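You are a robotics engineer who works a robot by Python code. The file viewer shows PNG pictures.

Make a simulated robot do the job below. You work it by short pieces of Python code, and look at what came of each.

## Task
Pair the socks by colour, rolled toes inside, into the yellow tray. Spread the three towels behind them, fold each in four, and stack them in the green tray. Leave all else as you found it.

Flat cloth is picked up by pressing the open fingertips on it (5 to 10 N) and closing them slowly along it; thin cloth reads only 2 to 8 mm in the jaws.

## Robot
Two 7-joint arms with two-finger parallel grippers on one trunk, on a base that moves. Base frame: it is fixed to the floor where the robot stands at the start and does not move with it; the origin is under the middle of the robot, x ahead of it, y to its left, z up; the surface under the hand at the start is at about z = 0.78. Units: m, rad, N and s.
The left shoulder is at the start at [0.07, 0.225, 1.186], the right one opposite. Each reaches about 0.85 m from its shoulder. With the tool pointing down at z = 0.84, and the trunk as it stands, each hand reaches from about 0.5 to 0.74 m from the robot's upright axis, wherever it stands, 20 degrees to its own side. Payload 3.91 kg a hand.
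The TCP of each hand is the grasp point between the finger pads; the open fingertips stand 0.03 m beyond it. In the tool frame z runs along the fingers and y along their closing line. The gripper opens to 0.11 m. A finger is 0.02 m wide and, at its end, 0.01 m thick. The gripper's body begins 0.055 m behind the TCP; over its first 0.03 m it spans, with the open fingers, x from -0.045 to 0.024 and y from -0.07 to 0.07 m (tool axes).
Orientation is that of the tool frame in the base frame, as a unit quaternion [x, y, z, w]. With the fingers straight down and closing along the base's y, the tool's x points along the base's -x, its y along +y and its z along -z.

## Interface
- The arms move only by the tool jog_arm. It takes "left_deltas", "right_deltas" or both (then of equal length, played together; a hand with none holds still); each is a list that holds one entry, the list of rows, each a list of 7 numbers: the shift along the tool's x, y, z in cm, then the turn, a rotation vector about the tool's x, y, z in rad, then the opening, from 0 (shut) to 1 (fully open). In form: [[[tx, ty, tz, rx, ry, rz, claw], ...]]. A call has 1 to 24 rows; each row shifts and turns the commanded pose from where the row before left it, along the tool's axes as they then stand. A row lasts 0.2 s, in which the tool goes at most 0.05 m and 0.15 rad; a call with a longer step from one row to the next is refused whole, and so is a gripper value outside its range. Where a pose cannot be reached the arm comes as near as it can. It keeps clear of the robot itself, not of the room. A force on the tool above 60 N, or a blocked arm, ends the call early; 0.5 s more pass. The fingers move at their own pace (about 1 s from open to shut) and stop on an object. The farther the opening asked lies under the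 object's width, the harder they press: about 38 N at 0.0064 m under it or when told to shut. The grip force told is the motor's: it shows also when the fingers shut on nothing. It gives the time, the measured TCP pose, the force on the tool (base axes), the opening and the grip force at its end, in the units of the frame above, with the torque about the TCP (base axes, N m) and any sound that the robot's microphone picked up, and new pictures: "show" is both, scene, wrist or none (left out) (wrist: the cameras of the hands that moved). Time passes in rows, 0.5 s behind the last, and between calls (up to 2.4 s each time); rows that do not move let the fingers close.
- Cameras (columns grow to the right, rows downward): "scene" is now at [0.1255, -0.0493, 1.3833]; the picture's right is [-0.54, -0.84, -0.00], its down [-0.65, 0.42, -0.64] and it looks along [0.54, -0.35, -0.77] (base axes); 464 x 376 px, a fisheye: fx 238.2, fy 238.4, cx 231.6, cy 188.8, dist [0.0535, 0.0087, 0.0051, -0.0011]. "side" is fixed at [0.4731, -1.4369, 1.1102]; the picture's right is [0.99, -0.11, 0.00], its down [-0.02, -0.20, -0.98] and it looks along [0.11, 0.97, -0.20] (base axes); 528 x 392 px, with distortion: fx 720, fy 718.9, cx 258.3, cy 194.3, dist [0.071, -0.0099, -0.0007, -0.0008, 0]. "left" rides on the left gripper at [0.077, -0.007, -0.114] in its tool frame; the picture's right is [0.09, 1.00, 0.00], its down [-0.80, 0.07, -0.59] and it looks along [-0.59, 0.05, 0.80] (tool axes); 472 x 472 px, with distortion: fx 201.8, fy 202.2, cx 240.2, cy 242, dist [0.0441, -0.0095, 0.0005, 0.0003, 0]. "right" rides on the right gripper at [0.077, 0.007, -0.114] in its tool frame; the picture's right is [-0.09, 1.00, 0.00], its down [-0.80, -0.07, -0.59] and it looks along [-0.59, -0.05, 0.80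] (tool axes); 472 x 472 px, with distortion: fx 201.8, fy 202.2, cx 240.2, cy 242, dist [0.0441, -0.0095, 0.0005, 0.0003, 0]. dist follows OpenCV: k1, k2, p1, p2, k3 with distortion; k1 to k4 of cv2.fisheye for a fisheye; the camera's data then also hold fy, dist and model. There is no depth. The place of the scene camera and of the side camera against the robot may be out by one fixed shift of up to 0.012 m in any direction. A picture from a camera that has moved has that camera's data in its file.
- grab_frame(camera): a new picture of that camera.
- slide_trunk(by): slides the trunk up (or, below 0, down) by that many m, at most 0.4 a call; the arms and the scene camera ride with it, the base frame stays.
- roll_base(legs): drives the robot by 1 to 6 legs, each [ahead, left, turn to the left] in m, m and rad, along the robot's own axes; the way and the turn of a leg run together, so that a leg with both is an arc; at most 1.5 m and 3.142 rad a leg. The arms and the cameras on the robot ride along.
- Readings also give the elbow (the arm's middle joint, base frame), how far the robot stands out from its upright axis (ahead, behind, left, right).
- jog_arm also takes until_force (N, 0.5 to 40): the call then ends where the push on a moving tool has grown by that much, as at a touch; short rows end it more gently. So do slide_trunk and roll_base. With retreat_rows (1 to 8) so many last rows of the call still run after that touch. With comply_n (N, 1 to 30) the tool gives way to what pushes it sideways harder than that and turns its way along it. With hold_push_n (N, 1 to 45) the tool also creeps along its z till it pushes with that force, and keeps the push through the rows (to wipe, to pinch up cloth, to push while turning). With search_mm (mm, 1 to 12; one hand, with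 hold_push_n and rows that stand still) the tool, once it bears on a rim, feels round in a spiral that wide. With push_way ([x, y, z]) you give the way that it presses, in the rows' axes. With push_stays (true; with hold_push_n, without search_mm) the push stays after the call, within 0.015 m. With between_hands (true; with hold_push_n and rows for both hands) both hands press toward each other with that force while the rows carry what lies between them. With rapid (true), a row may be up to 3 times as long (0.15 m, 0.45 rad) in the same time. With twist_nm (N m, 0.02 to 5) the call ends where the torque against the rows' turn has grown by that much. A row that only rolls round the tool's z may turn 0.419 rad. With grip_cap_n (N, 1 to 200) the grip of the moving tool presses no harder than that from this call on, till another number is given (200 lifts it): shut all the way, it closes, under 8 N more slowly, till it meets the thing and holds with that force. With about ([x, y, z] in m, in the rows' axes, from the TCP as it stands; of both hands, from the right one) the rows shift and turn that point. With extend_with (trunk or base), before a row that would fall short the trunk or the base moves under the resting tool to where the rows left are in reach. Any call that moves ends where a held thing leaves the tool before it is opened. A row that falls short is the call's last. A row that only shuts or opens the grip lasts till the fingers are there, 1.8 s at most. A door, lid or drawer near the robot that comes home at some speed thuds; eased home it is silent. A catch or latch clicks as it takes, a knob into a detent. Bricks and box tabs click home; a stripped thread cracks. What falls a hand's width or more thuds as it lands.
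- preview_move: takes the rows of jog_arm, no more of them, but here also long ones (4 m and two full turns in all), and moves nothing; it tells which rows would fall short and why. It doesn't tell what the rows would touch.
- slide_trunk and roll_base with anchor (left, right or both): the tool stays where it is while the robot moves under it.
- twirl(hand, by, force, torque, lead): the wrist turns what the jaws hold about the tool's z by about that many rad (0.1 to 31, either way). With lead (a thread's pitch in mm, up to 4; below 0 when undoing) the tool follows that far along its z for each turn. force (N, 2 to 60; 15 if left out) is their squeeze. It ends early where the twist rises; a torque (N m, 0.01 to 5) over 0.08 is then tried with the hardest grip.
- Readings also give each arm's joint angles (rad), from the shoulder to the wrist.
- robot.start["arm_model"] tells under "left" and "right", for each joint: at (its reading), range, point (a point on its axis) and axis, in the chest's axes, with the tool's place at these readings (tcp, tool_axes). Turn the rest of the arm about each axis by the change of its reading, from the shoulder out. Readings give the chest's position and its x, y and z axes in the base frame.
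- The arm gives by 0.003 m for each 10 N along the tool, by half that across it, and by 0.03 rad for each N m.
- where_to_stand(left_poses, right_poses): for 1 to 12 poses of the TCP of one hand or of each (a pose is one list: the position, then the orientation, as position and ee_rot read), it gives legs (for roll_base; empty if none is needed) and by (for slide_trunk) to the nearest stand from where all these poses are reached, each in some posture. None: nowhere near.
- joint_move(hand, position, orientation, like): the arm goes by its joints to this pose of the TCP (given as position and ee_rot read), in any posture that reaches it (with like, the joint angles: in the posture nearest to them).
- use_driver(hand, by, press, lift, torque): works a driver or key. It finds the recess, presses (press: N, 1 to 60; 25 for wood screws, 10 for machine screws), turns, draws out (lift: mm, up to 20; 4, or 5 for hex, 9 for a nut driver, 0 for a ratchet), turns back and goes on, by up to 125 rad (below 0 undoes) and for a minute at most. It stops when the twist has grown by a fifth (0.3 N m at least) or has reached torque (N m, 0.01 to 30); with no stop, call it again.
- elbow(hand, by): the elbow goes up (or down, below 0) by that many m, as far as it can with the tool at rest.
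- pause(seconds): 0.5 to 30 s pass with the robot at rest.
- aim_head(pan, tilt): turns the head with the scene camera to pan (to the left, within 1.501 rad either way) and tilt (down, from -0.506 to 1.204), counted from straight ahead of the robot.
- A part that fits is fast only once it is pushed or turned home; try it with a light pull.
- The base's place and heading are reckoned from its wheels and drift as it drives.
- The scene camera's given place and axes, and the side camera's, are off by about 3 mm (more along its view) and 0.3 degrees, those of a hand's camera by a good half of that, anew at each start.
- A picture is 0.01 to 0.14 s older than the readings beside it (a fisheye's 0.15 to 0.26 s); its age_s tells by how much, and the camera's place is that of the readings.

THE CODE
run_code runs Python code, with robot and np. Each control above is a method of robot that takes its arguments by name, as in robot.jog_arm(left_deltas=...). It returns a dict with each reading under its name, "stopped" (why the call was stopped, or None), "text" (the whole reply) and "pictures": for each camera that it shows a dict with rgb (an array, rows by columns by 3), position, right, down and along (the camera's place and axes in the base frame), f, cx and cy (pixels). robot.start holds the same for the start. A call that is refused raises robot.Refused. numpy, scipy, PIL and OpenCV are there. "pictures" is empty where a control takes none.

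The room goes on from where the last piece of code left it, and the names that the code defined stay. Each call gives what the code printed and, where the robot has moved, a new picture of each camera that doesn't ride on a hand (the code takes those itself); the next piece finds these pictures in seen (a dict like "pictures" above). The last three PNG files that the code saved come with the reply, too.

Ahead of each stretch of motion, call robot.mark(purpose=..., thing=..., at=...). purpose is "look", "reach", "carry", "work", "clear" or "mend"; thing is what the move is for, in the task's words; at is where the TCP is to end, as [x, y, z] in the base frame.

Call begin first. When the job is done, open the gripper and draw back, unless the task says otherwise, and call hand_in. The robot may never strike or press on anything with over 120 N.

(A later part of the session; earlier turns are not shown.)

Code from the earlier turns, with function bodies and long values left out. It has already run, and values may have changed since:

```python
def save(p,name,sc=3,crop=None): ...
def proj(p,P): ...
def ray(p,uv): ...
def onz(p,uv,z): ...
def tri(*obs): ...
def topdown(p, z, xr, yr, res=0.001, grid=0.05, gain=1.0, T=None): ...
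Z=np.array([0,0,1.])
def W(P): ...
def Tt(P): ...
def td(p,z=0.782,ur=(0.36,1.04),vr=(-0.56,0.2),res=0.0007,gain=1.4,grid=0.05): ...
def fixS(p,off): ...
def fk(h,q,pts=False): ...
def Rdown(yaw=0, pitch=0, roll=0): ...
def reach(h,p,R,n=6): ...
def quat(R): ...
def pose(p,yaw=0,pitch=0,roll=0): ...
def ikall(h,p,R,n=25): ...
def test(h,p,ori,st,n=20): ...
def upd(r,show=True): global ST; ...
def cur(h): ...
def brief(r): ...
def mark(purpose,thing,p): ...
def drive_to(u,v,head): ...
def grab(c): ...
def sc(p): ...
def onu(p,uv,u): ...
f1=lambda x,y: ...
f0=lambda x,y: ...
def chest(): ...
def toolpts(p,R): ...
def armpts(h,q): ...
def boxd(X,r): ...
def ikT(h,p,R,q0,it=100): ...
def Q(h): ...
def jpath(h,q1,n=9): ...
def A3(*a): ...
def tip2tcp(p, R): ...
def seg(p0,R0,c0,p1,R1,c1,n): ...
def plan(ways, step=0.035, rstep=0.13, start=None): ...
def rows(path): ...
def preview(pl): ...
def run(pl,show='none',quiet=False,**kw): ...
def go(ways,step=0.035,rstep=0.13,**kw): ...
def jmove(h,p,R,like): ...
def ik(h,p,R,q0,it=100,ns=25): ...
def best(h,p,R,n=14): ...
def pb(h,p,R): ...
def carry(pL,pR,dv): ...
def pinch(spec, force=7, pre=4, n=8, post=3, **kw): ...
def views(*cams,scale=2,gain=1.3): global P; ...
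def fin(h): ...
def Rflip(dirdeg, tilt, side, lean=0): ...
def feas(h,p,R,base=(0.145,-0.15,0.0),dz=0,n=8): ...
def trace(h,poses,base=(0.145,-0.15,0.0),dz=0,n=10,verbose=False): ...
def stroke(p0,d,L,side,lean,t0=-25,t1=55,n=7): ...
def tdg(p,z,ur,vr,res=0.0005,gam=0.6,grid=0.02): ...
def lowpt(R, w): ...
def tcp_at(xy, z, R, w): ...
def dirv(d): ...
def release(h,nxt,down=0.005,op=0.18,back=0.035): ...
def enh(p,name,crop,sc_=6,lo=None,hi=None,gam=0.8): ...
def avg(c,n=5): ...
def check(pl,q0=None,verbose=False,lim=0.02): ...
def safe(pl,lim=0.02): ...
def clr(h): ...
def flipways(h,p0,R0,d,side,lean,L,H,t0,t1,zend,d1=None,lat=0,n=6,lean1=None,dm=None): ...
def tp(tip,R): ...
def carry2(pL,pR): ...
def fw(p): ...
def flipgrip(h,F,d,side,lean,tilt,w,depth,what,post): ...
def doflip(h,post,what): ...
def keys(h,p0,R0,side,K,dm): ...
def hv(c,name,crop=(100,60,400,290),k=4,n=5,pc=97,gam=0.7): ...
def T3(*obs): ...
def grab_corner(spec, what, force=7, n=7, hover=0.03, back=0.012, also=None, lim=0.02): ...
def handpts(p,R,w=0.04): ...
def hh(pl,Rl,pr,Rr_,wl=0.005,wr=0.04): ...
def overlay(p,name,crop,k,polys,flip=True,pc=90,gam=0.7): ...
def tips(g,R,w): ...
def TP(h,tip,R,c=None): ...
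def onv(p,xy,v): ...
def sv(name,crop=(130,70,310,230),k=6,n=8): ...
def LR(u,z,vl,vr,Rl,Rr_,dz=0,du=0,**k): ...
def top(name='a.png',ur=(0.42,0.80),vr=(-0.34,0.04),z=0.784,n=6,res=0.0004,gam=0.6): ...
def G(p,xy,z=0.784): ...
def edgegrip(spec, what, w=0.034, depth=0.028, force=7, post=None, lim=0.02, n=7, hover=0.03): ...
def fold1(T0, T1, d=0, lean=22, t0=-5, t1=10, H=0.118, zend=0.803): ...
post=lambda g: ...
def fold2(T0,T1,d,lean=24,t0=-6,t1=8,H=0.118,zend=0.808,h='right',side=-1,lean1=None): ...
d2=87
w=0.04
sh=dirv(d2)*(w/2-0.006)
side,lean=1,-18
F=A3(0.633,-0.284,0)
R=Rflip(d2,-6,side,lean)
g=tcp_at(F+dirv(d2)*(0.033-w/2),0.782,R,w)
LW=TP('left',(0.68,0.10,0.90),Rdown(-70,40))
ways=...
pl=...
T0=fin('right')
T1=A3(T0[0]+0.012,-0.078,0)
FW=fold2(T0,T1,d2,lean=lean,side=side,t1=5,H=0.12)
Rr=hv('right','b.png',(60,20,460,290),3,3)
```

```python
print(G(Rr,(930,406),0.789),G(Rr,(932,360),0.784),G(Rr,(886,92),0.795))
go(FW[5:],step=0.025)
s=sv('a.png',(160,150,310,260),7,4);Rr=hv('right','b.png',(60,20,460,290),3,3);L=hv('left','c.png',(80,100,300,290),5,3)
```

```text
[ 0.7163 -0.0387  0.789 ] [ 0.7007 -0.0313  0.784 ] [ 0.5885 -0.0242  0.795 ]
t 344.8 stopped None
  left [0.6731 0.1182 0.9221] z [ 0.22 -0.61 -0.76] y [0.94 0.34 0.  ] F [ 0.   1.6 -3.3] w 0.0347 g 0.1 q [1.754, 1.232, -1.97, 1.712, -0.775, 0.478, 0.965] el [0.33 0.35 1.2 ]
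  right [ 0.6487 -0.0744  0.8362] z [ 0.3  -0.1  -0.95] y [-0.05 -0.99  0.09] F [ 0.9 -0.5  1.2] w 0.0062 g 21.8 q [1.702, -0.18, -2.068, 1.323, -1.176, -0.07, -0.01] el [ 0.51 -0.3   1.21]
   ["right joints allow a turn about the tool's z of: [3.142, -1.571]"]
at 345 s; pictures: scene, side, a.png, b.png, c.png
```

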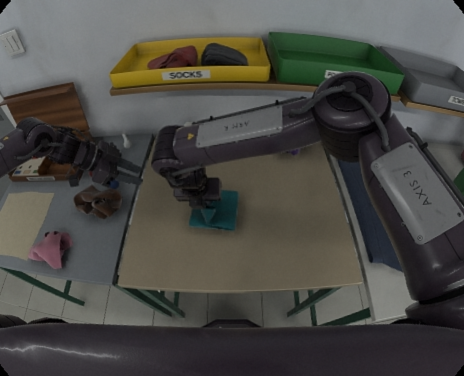

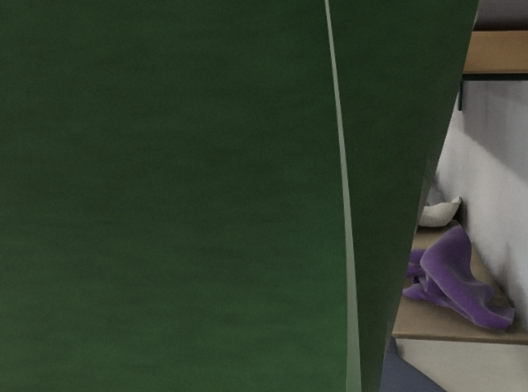

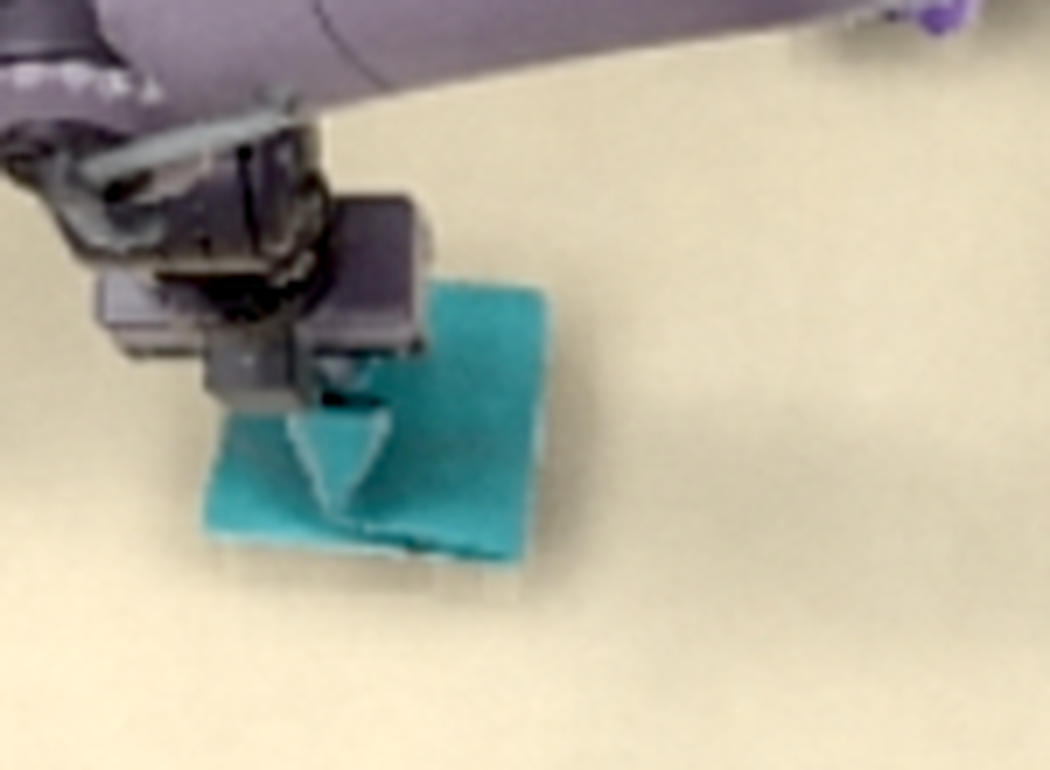

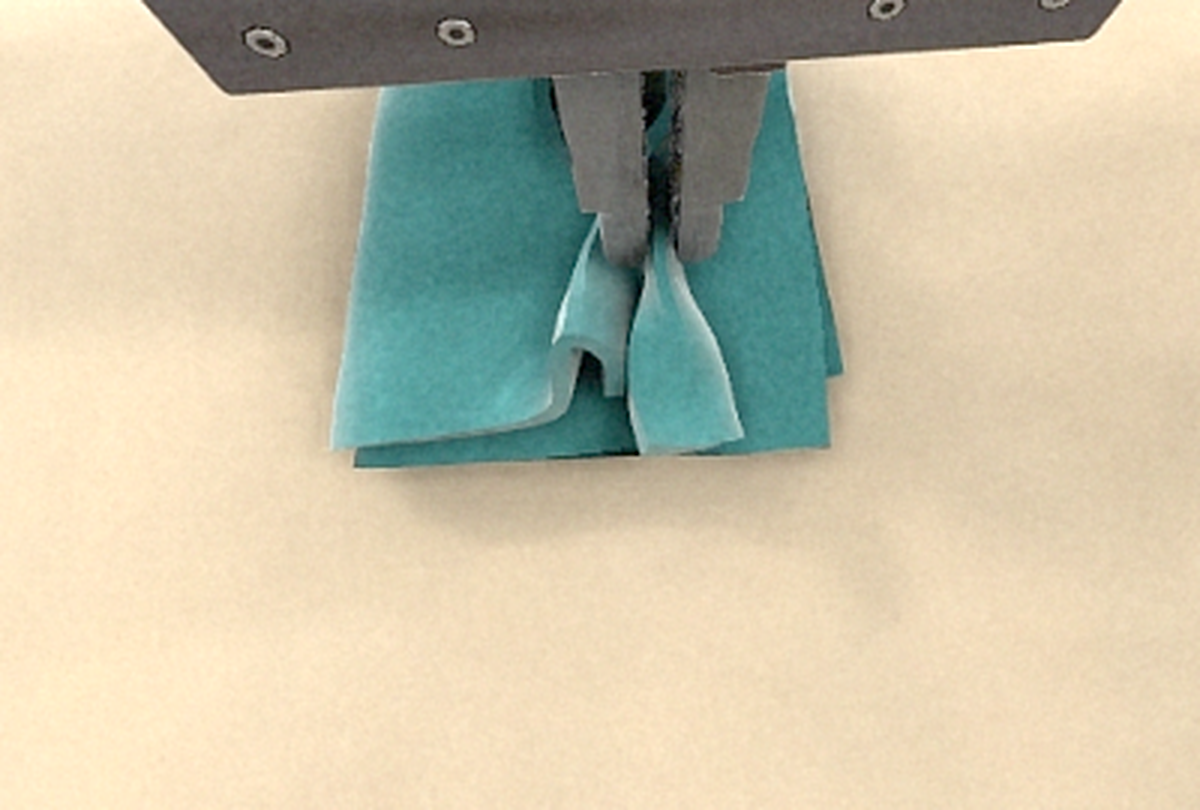

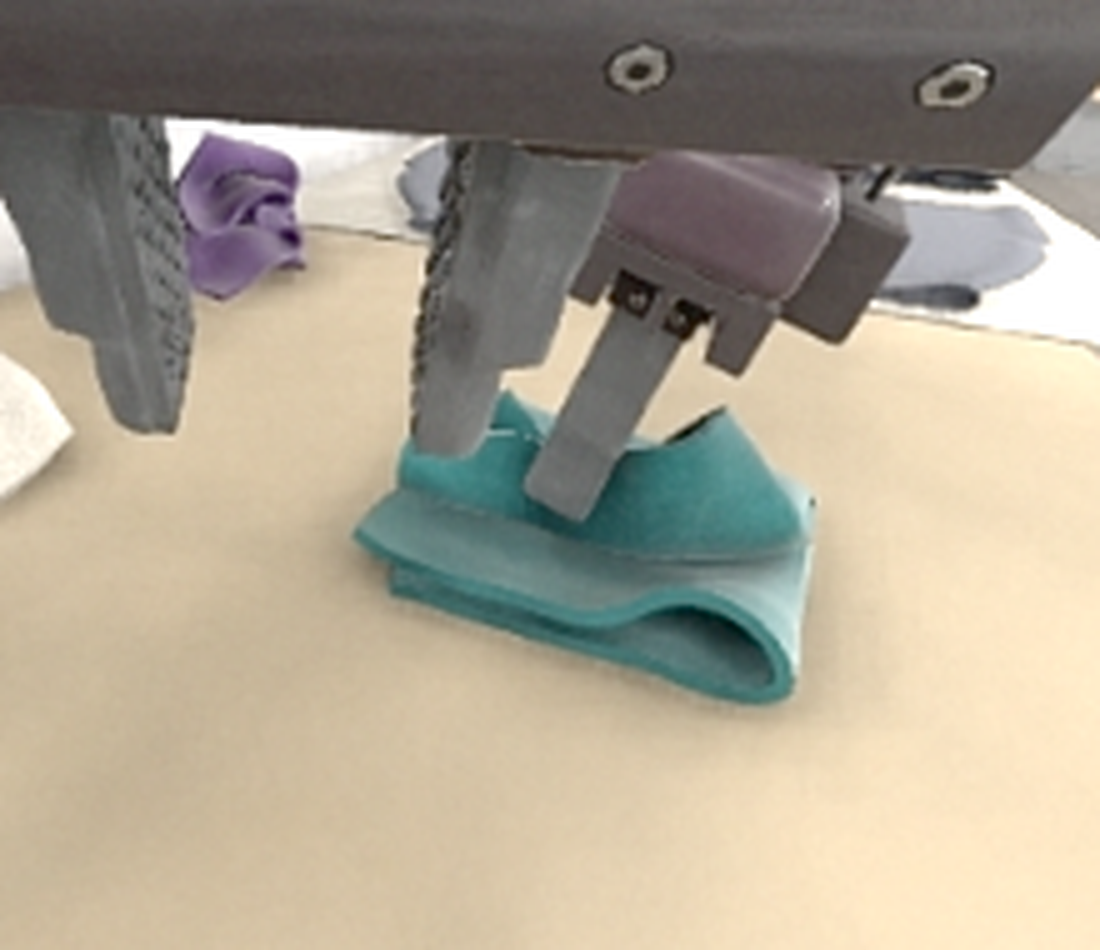

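```python
t=fin('right');w=0.028/0.11
def RF(t_,ln=-18): return Rflip(d2,t_,1,ln)
ways=[{**TP('right',t+A3(0,0.012,-0.001),RF(0),w),'n':3},{**TP('right',t+A3(0,0.035,-0.001),RF(-7),w),'n':3},{**TP('right',t+A3(0,0.056,0.002),RF(-12),w),'n':2},
      {**TP('right',t+A3(0,0.058,0.03),RF(-14),w),'n':2},{**TP('right',(0.64,-0.10,0.875),RF(-10),0.04/0.11),'n':3}]
pl=plan(ways,step=0.025);mark('clear','teal towel, second fold',ways[-1]['right'][0])
if safe(pl): run(pl)
s=sv('a.png',(160,150,310,260),7,4);Rr=hv('right','b.png',(60,20,460,290),3,3);L=hv('left','c.png',(80,100,300,290),5,3)
```

```text
right 14 rows ikerr 0.0 margin (0.26, 2) qend [ 1.81  0.21 -1.95  1.75 -1.04 -0.14  0.04] {}
preview: every row is in reach
t 348.2 stopped None
  left [0.6729 0.118  0.9226] z [ 0.22 -0.61 -0.76] y [0.94 0.34 0.  ] F [ 0.9  2.  -2.8] w 0.0347 g 0.1 q [1.756, 1.232, -1.969, 1.71, -0.777, 0.48, 0.965] el [0.33 0.35 1.2 ]
  right [ 0.6296 -0.1043  0.9041] z [ 0.32  0.15 -0.93] y [-0.05 -0.98 -0.17] F [ 0.3  1.2 -0.1] w 0.0403 g 0.0 q [1.831, 0.192, -1.95, 1.756, -1.042, -0.138, 0.058] el [ 0.51 -0.41  1.25]
   ["right joints allow a turn about the tool's z of: [3.142, -3.491]"]
at 348 s; pictures: scene, side, a.png, b.png, c.png
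```

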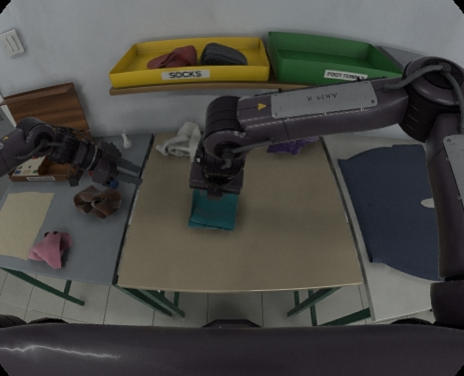

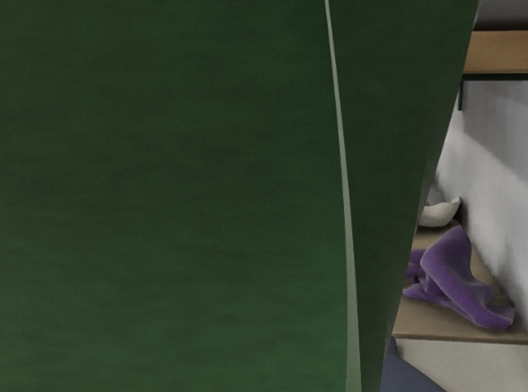

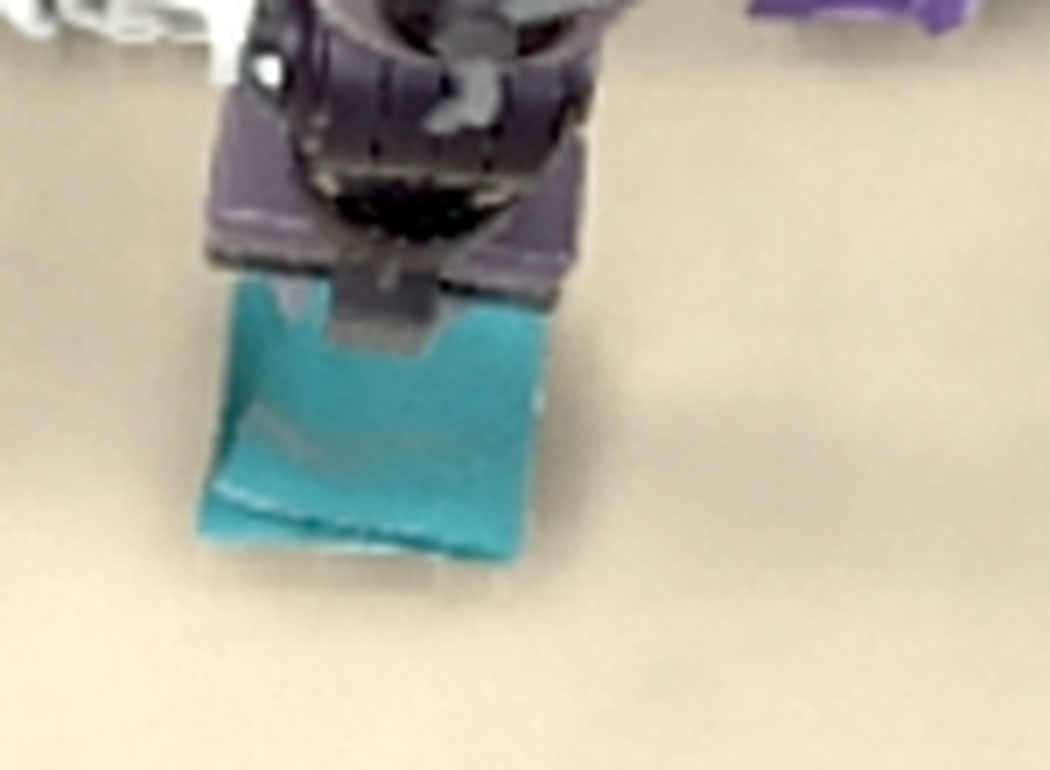

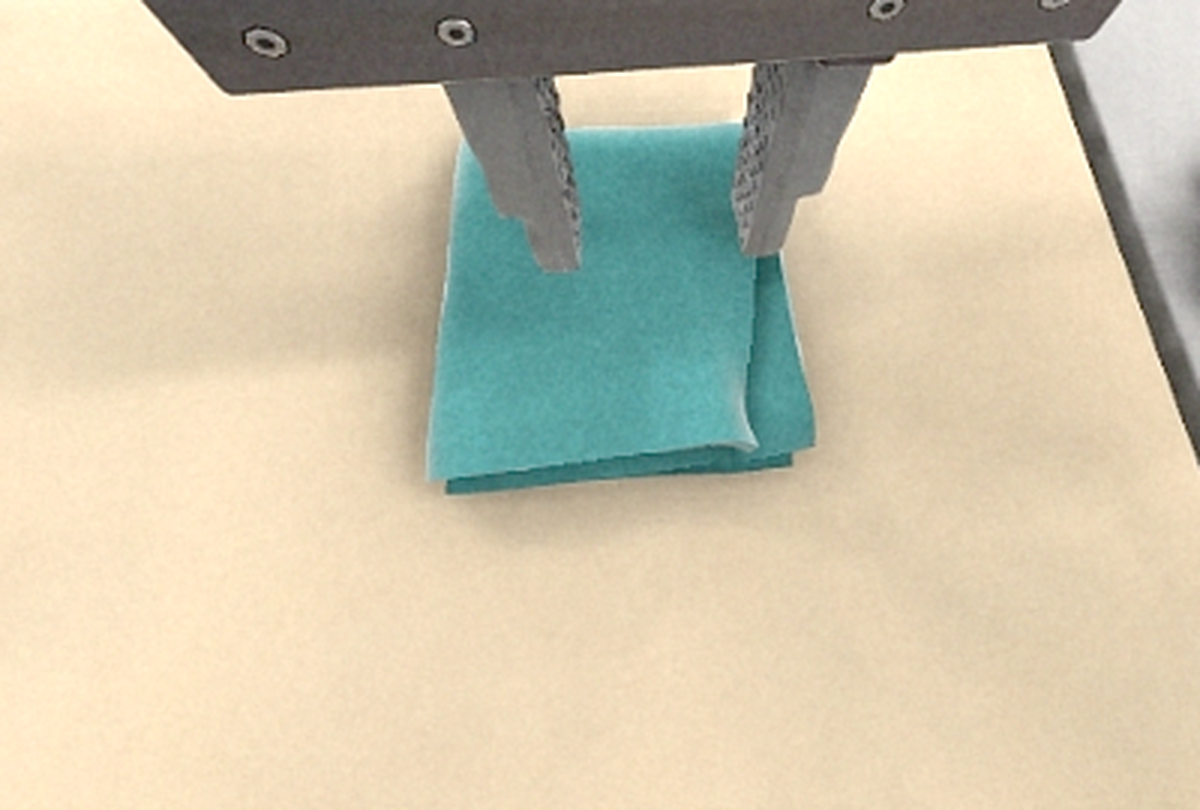

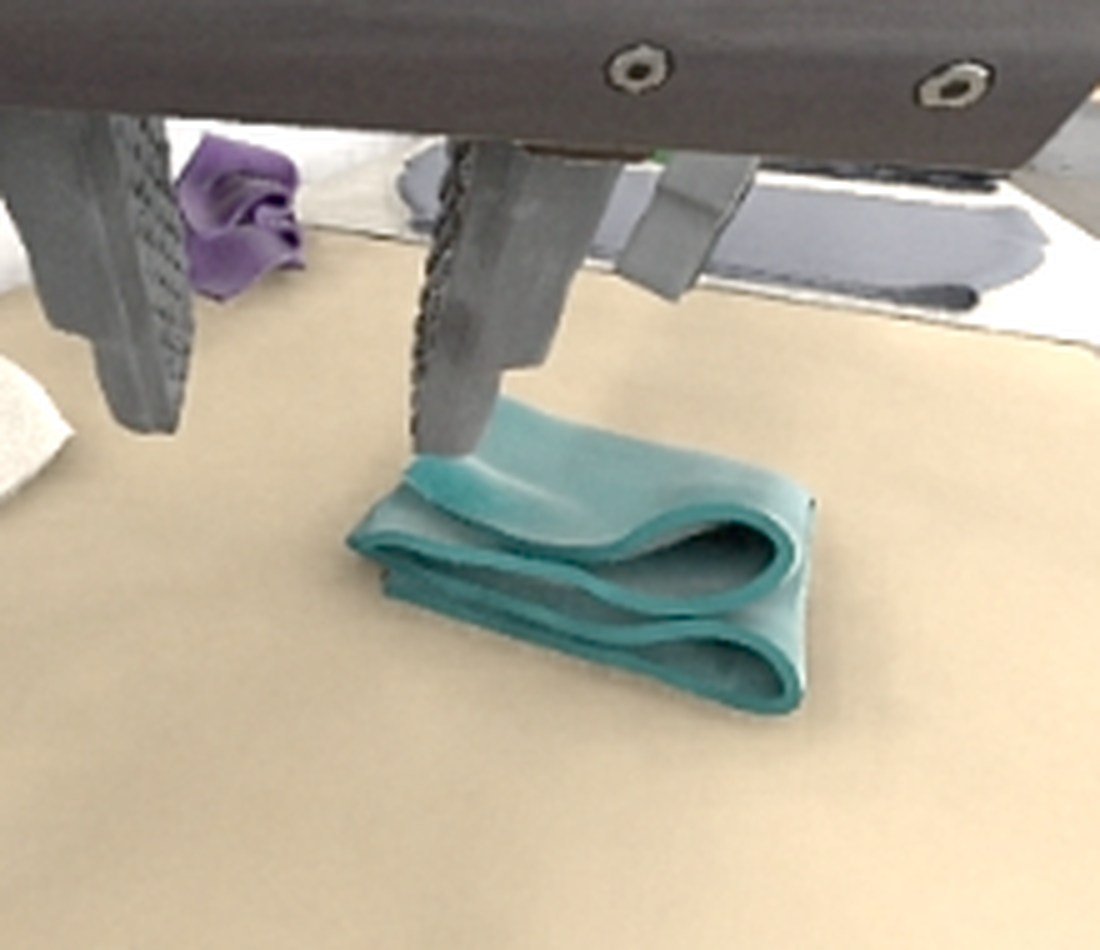

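```python
a=G(Rr,(460,150),0.792);b=G(Rr,(428,478),0.795);print(a,b,G(Rr,(447,492),0.785),G(Rr,(812,445),0.792),G(Rr,(755,447),0.805),G(Rr,(740,124),0.81))
F=(a+b)/2;F[0]-=0.008;print(F)
def carry(p0,tipF,ztouch,tilt=-25,ln=-24,d=90):
    R0=Rflip(d2,-10,1,-18);R1=Rflip(d,-12,1,ln);R2=Rflip(d,tilt,1,ln)
    return [TP('right',(p0[0],p0[1]+0.015,0.84),R0),TP('right',(p0[0]-0.005,p0[1]+0.02,0.92),R0),TP('right',(0.62,-0.22,1.08),R1),TP('right',(0.65,-0.30,1.27),R1),
            TP('right',(0.73,-0.34,1.335),R2),TP('right',(0.81,-0.345,1.335),R2),TP('right',(tipF[0],-0.345,1.31),R2)]
post=lambda g: carry(g['right']+A3(0.01,0,0),(0.855,),1.25)
edgegrip({'right':(F,d2,1,-18,-8)},'teal towel, folded',w=0.044,depth=0.034,force=8,n=8,post=post,hover=0.04)
Rr=hv('right','b.png',(60,20,460,290),3,3);L=hv('left','c.png',(80,100,300,290),5,3)
```

```text
[ 0.5852 -0.1578  0.792 ] [ 0.6995 -0.1701  0.795 ] [ 0.7062 -0.1654  0.785 ] [ 0.7119 -0.032   0.792 ] [ 0.7068 -0.0592  0.805 ] [ 0.5868 -0.0449  0.81  ]
[ 0.63435 -0.16395  0.7935 ]
right 33 rows ikerr 0.0144 margin (0.03, 3) qend [ 2.28  0.1  -2.54  0.33 -1.14  1.38 -0.89] {}
preview: right hand would fall short: row 23, 24 (row 23: joint 3 at its end (1 is at the shoulder); short by 0.012 m and 0.0 rad; another posture of the arm reaches the last pose; with extend_with the robot looks for a place from which the rows are in reach)
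NOT RUN
at 348 s; pictures: scene, side, b.png, c.png
```

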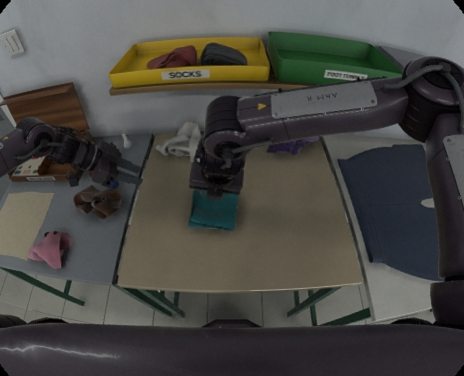

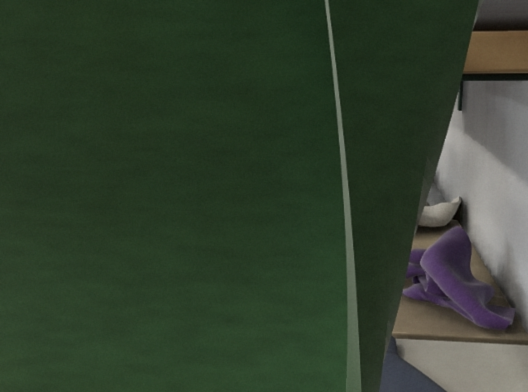

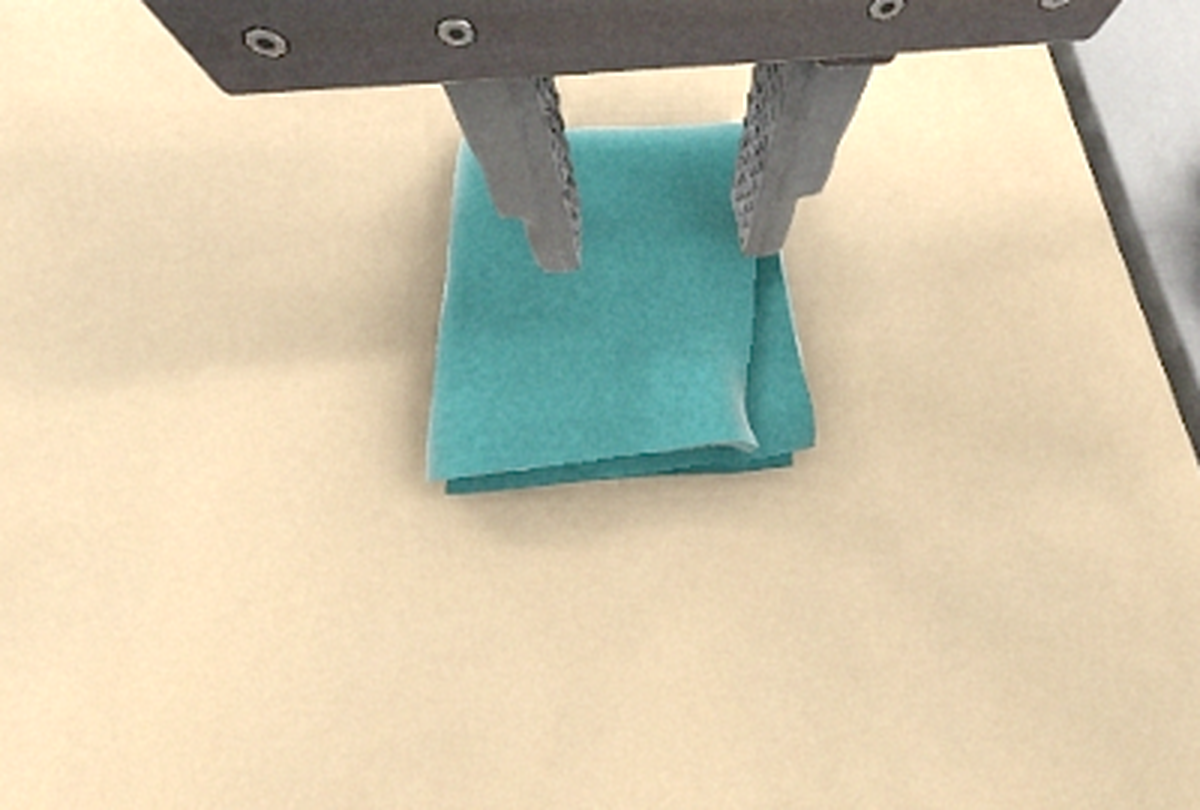

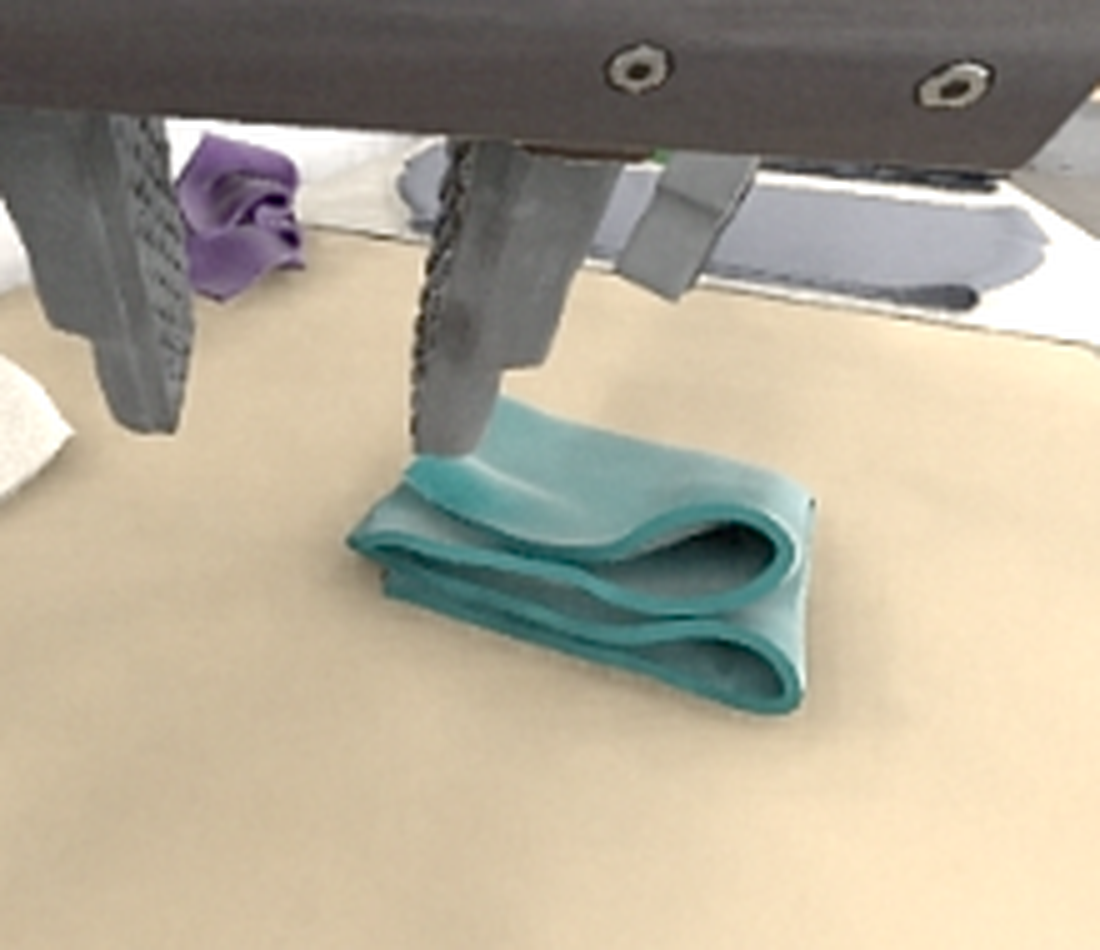

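```python
def carry(p0,ln0,ln,tilt=-22,d=90,u=0.855,v=-0.33,zc=1.32):
    R0=Rflip(d2,-10,1,ln0);R1=Rflip(d,-15,1,ln);R2=Rflip(d,tilt,1,ln)
    return [TP('right',(p0[0],p0[1]+0.015,0.84),R0),TP('right',(p0[0]-0.002,p0[1]+0.015,0.92),R0),TP('right',(0.64,-0.22,1.08),R1),TP('right',(0.655,-0.29,1.26),R1),
            TP('right',(0.73,v+0.01,zc),R2),TP('right',(0.81,v,zc),R2),TP('right',(u,v,zc-0.02),R2)]
for ln0,ln in [(-25,-33),(-30,-33),(-33,-36),(-38,-38)]:
    R=Rflip(d2,-8,1,ln0);g=tcp_at(F+dirv(d2)*0.012,0.782,R,0.044)
    print(ln0,ln);safe(plan([{'right':(g+Z*0.04,R,0.4)},{'right':(g,R,0.4)},{'right':(g+dirv(d2)*0.017,R,0)}]+carry(A3(0.643,-0.135,0),ln0,ln)+[TP('right',(0.855,-0.425,1.15),Rflip(90,-22,1,ln))]))
```

```text
-25 -33
right 36 rows ikerr 0.0 margin (0.2, 5) qend [ 2.17  0.76 -1.98  1.13 -1.05  0.46 -0.9 ] {'shelf': 0.039, 'gfront': 0.003, 'gright': 0.041}
preview: every row is in reach
NOT RUN
-30 -33
right 36 rows ikerr 0.0 margin (0.2, 5) qend [ 2.17  0.76 -1.98  1.13 -1.05  0.46 -0.9 ] {'shelf': 0.039, 'gfront': 0.003, 'gright': 0.041}
preview: every row is in reach
NOT RUN
-33 -36
right 37 rows ikerr 0.0 margin (0.2, 5) qend [ 2.14  0.81 -1.91  1.21 -1.03  0.36 -0.88] {'shelf': 0.035, 'table': 0.048, 'gfront': 0.004, 'gright': 0.041}
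preview: every row is in reach
NOT RUN
-38 -38
right 37 rows ikerr 0.0002 margin (0.2, 5) qend [ 2.12  0.85 -1.87  1.26 -1.02  0.3  -0.87] {'shelf': 0.032, 'table': 0.042, 'gfront': 0.002, 'gright': 0.041}
preview: every row is in reach
NOT RUN
at 348 s; pictures: scene, side
```

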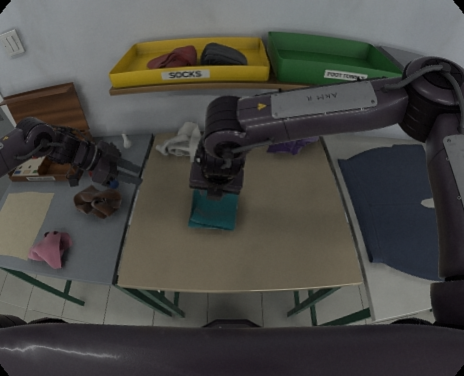

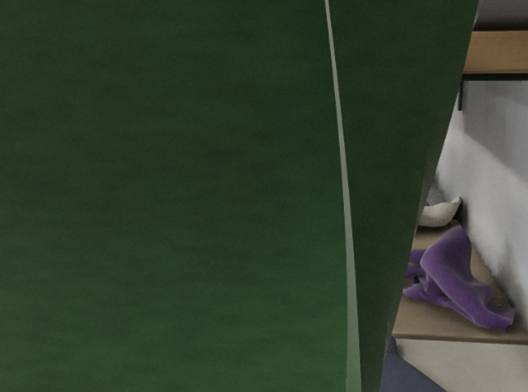

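```python
def layin(u,v0,v1,z0,z1,ln0=-30,ln1=-21,t0=-25,t1=-16):
    o=[]
    for f,fz in [(0,0),(0.25,0.22),(0.55,0.55),(0.85,0.85),(1,1)]:
        o.append({**TP('right',(u,v0+(v1-v0)*f,z0+(z1-z0)*fz),Rflip(90,t0+(t1-t0)*f,1,ln0+(ln1-ln0)*min(1,f*1.5))),'n':2})
    return o
post=lambda g: carry(A3(0.643,-0.135,0),-25,-33,u=0.86)+layin(0.86,-0.335,-0.43,1.25,1.148)
edgegrip({'right':(F,d2-2,1,-25,-8)},'teal towel, folded',w=0.044,depth=0.034,force=8,n=8,post=post,hover=0.04)
Rr=hv('right','b.png',(60,20,460,290),3,3);L=hv('left','c.png',(80,100,300,290),5,3)
```

```text
right 42 rows ikerr 0.0 margin (0.2, 3) qend [ 2.17  0.38 -2.34  0.65 -1.17  0.91 -1.09] {'gfront': 0.023, 'gright': 0.045}
preview: every row is in reach
t 353.0 stopped None
  left [0.6726 0.1179 0.9223] z [ 0.22 -0.61 -0.76] y [0.94 0.34 0.  ] F [-0.5  1.4 -3.1] w 0.0347 g 0.0 q [1.756, 1.232, -1.969, 1.709, -0.778, 0.482, 0.965] el [0.33 0.35 1.2 ]
  right [ 0.6339 -0.1398  0.8198] z [ 0.43  0.09 -0.9 ] y [-0.09 -0.99 -0.14] F [-1.3 -3.1  7.8] w 0.0071 g 24.0 q [1.695, 0.185, -2.11, 1.745, -0.93, -0.41, 0.059] el [ 0.51 -0.41  1.21]
   ["right joints allow a turn about the tool's z of: [6.283, -3.316]"]
at 353 s; pictures: scene, side, b.png, c.png
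```

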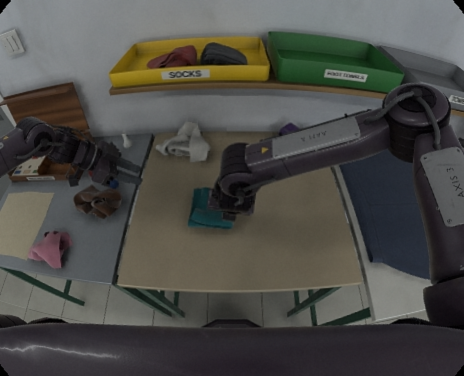

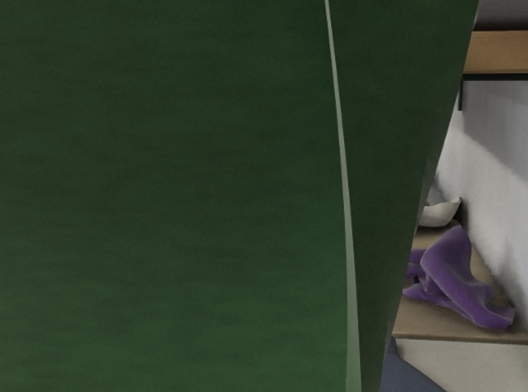

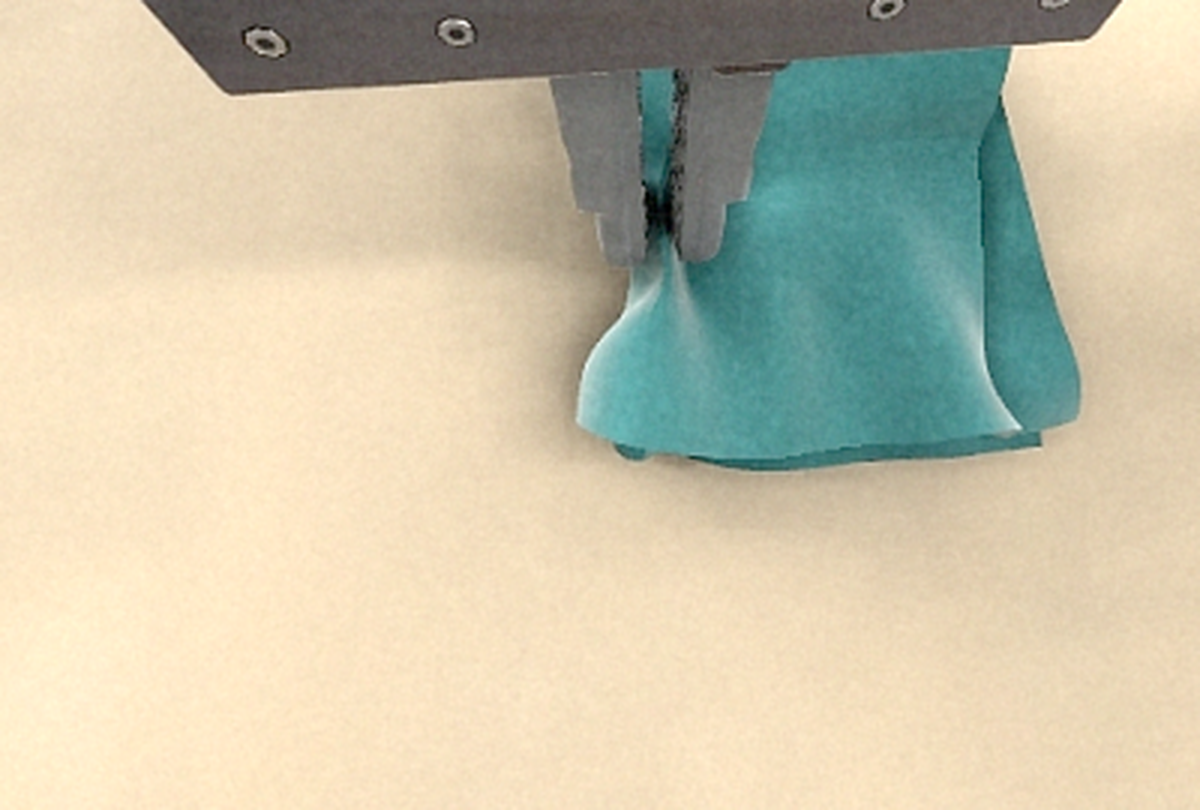

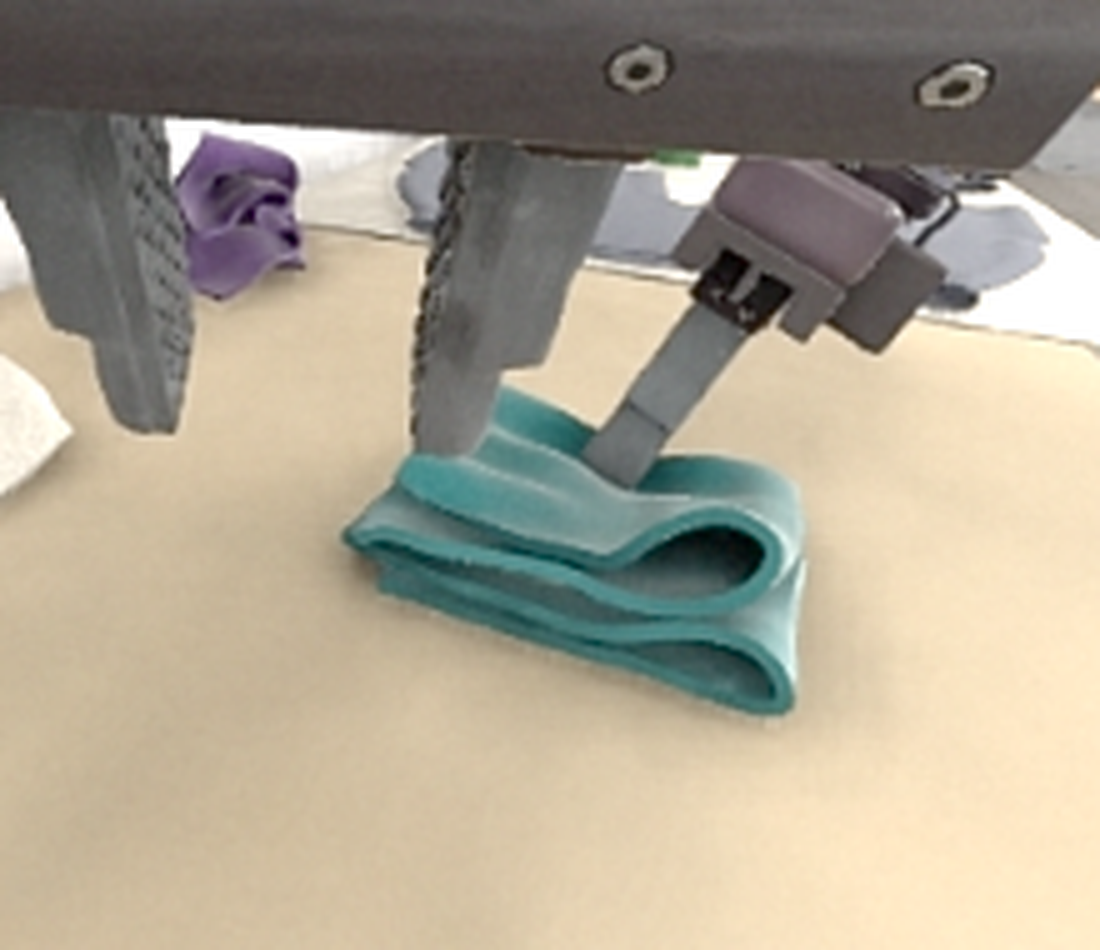

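```python
t=fin('right');print(t)
CW=carry(t,-25,-33,u=0.86)
mark('carry','teal towel, folded',A3(0.85,-0.43,1.175))
go(CW[:2],step=0.02)
s=sv('a.png',(160,130,310,250),7,4);Rr=hv('right','b.png',(60,20,460,290),3,3);L=hv('left','c.png',(80,100,300,290),5,3)
```

```text
[ 0.6467345  -0.13725164  0.79281706]
t 355.1 stopped None
  left [0.673  0.1182 0.9221] z [ 0.22 -0.61 -0.76] y [0.94 0.34 0.  ] F [-0.7  2.2 -2.6] w 0.0347 g 0.1 q [1.758, 1.232, -1.969, 1.71, -0.778, 0.48, 0.965] el [0.33 0.35 1.2 ]
  right [ 0.6314 -0.1257  0.9439] z [ 0.43  0.13 -0.89] y [-0.05 -0.98 -0.17] F [-0.4  1.8 -1.4] w 0.0068 g 22.6 q [1.915, 0.264, -1.916, 1.885, -1.105, -0.215, 0.127] el [ 0.49 -0.43  1.28]
   ["right joints allow a turn about the tool's z of: [2.967, -3.491]"]
at 356 s; pictures: scene, side, a.png, b.png, c.png
```

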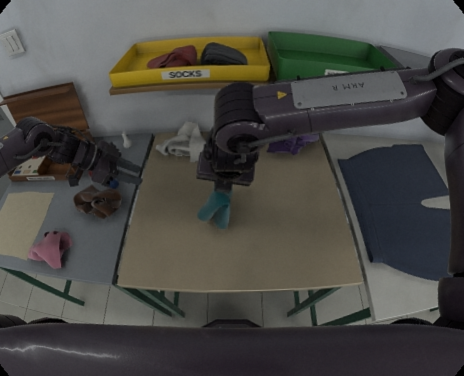

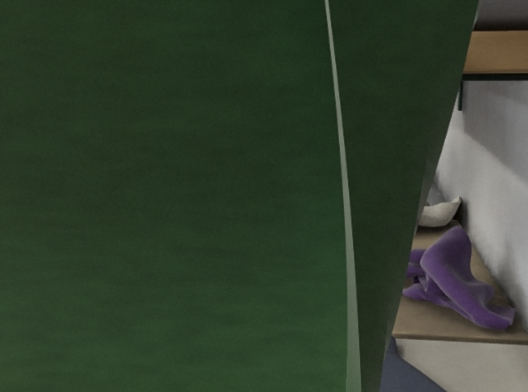

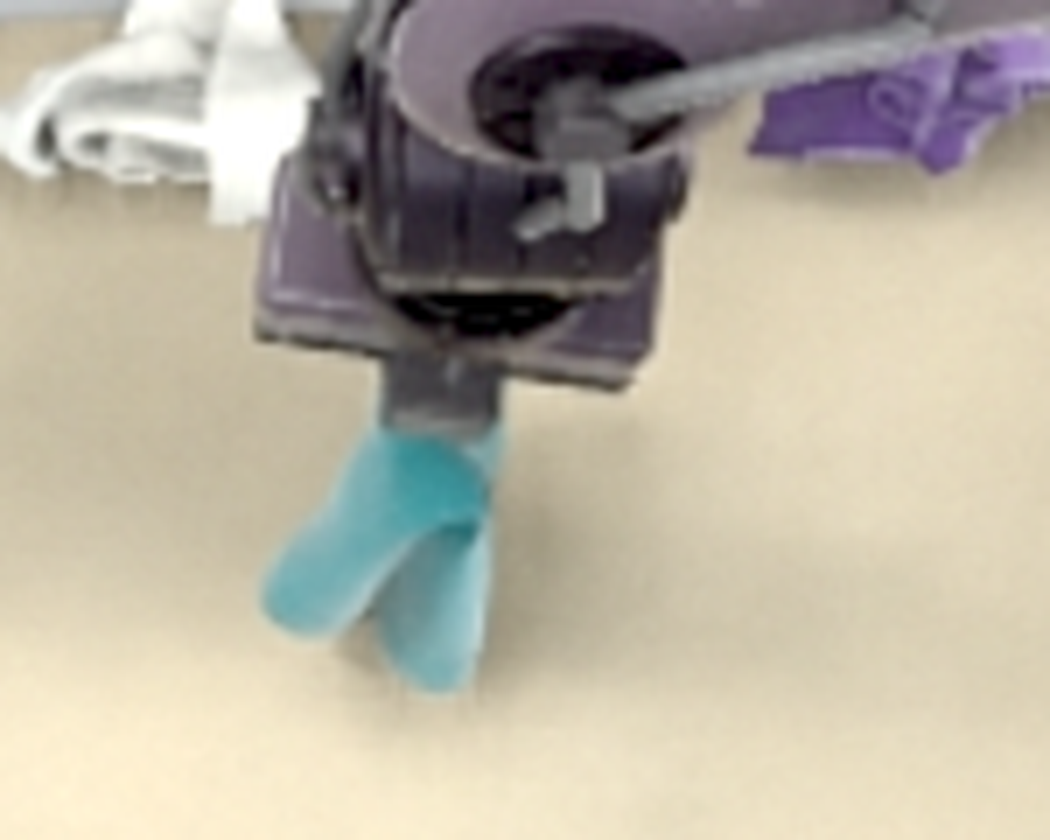

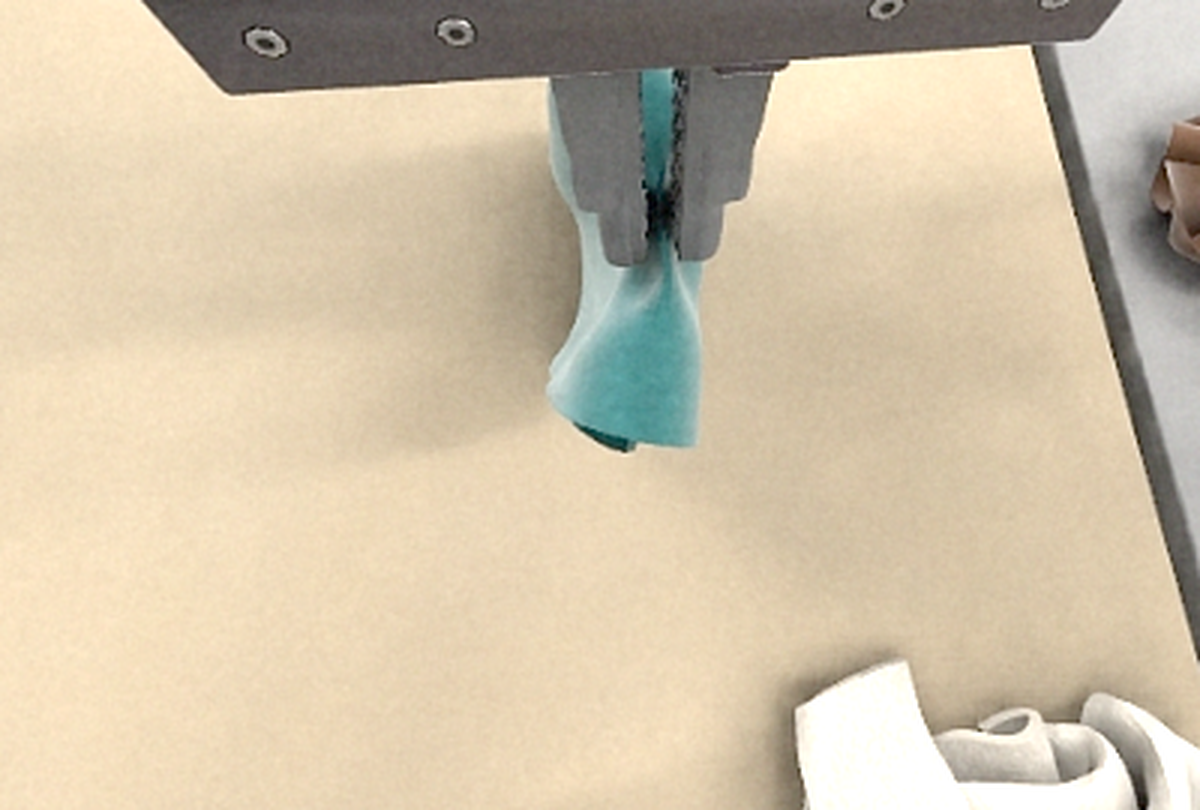

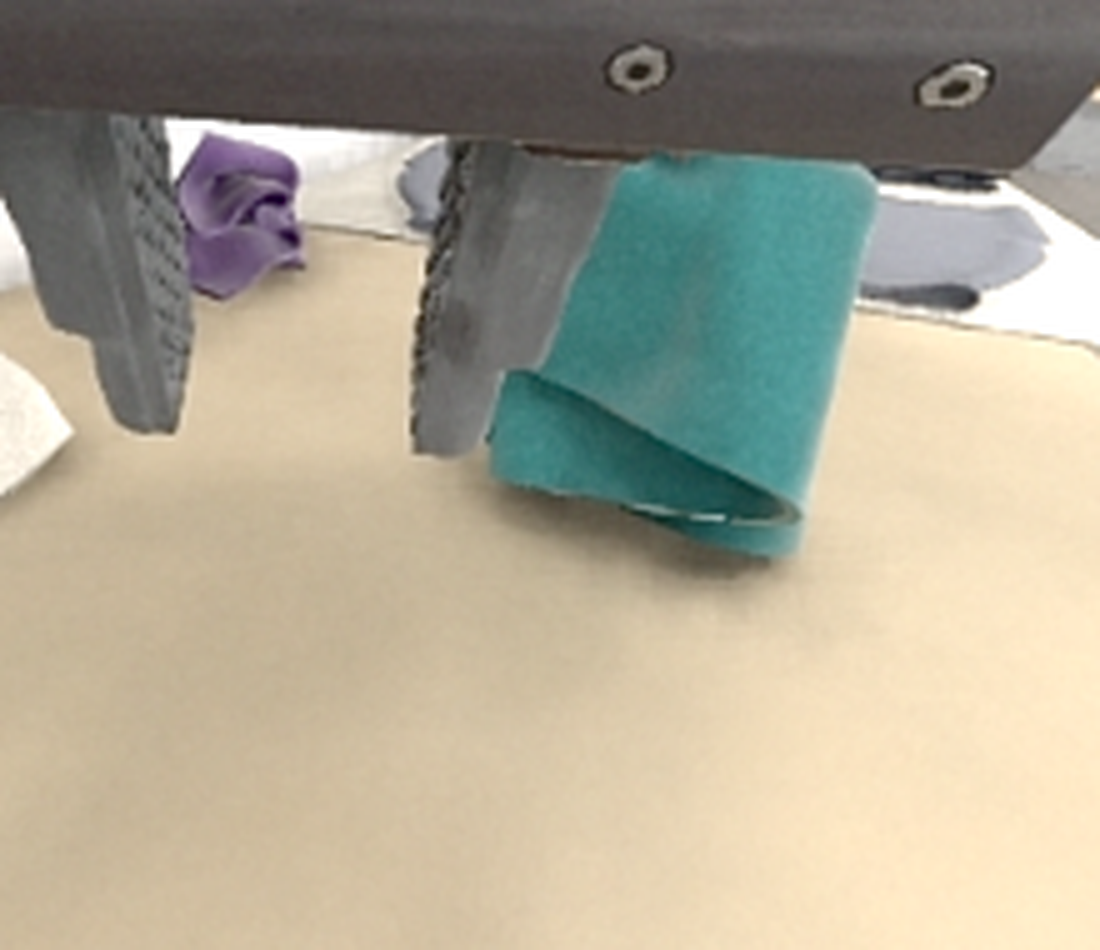

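```python
CW=carry(t,-25,-37,u=0.86,zc=1.335)[2:]
CW[-1]=TP('right',(0.86,-0.325,1.30),Rflip(90,-26,1,-35))
CW[1].update(TP('left',(0.72,0.06,0.885),Rdown(-45,42)));CW[2].update(TP('left',(0.75,0.035,0.875),Rdown(-32,43)));CW[3].update(TP('left',(0.775,0.02,0.87),Rdown(-22,43)))
pl=plan(CW,step=0.03)
if safe(pl): run(pl)
s=sv('a.png',(240,0,420,110),7,4);Rr=hv('right','b.png',(20,20,460,290),3,3);L=hv('left','c.png',(100,100,400,290),4,5)
```

```text
left 24 rows ikerr 0.0 margin (0.53, 5) qend [ 1.02  0.91 -1.17  1.74 -0.77 -0.5   1.61] {}
right 24 rows ikerr 0.0 margin (0.2, 5) qend [ 2.38  0.39 -2.13  0.84 -1.05  0.75 -0.69] {}
preview: every row is in reach
t 361.9 stopped None
  left [0.7561 0.0281 0.8922] z [ 0.63 -0.25 -0.73] y [ 0.37  0.93 -0.  ] F [-1.3  3.1 -0.6] w 0.0347 g 0.0 q [1.548, 0.942, -1.855, 1.787, -0.56, -0.367, 1.864] el [0.41 0.31 1.17]
  right [ 0.8415 -0.3361  1.3223] z [ 0.58  0.36 -0.73] y [ 0.   -0.9  -0.44] F [-0.2  2.9 -0.1] w 0.0065 g 20.5 q [2.37, 0.405, -2.032, 0.853, -1.124, 0.679, -0.731] el [ 0.42 -0.47  1.38]
   ["left joints allow a turn about the tool's z of: [5.061, -1.222]", "right joints allow a turn about the tool's z of: [4.014, -2.793]"]
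at 363 s; pictures: scene, side, a.png, b.png, c.png
```

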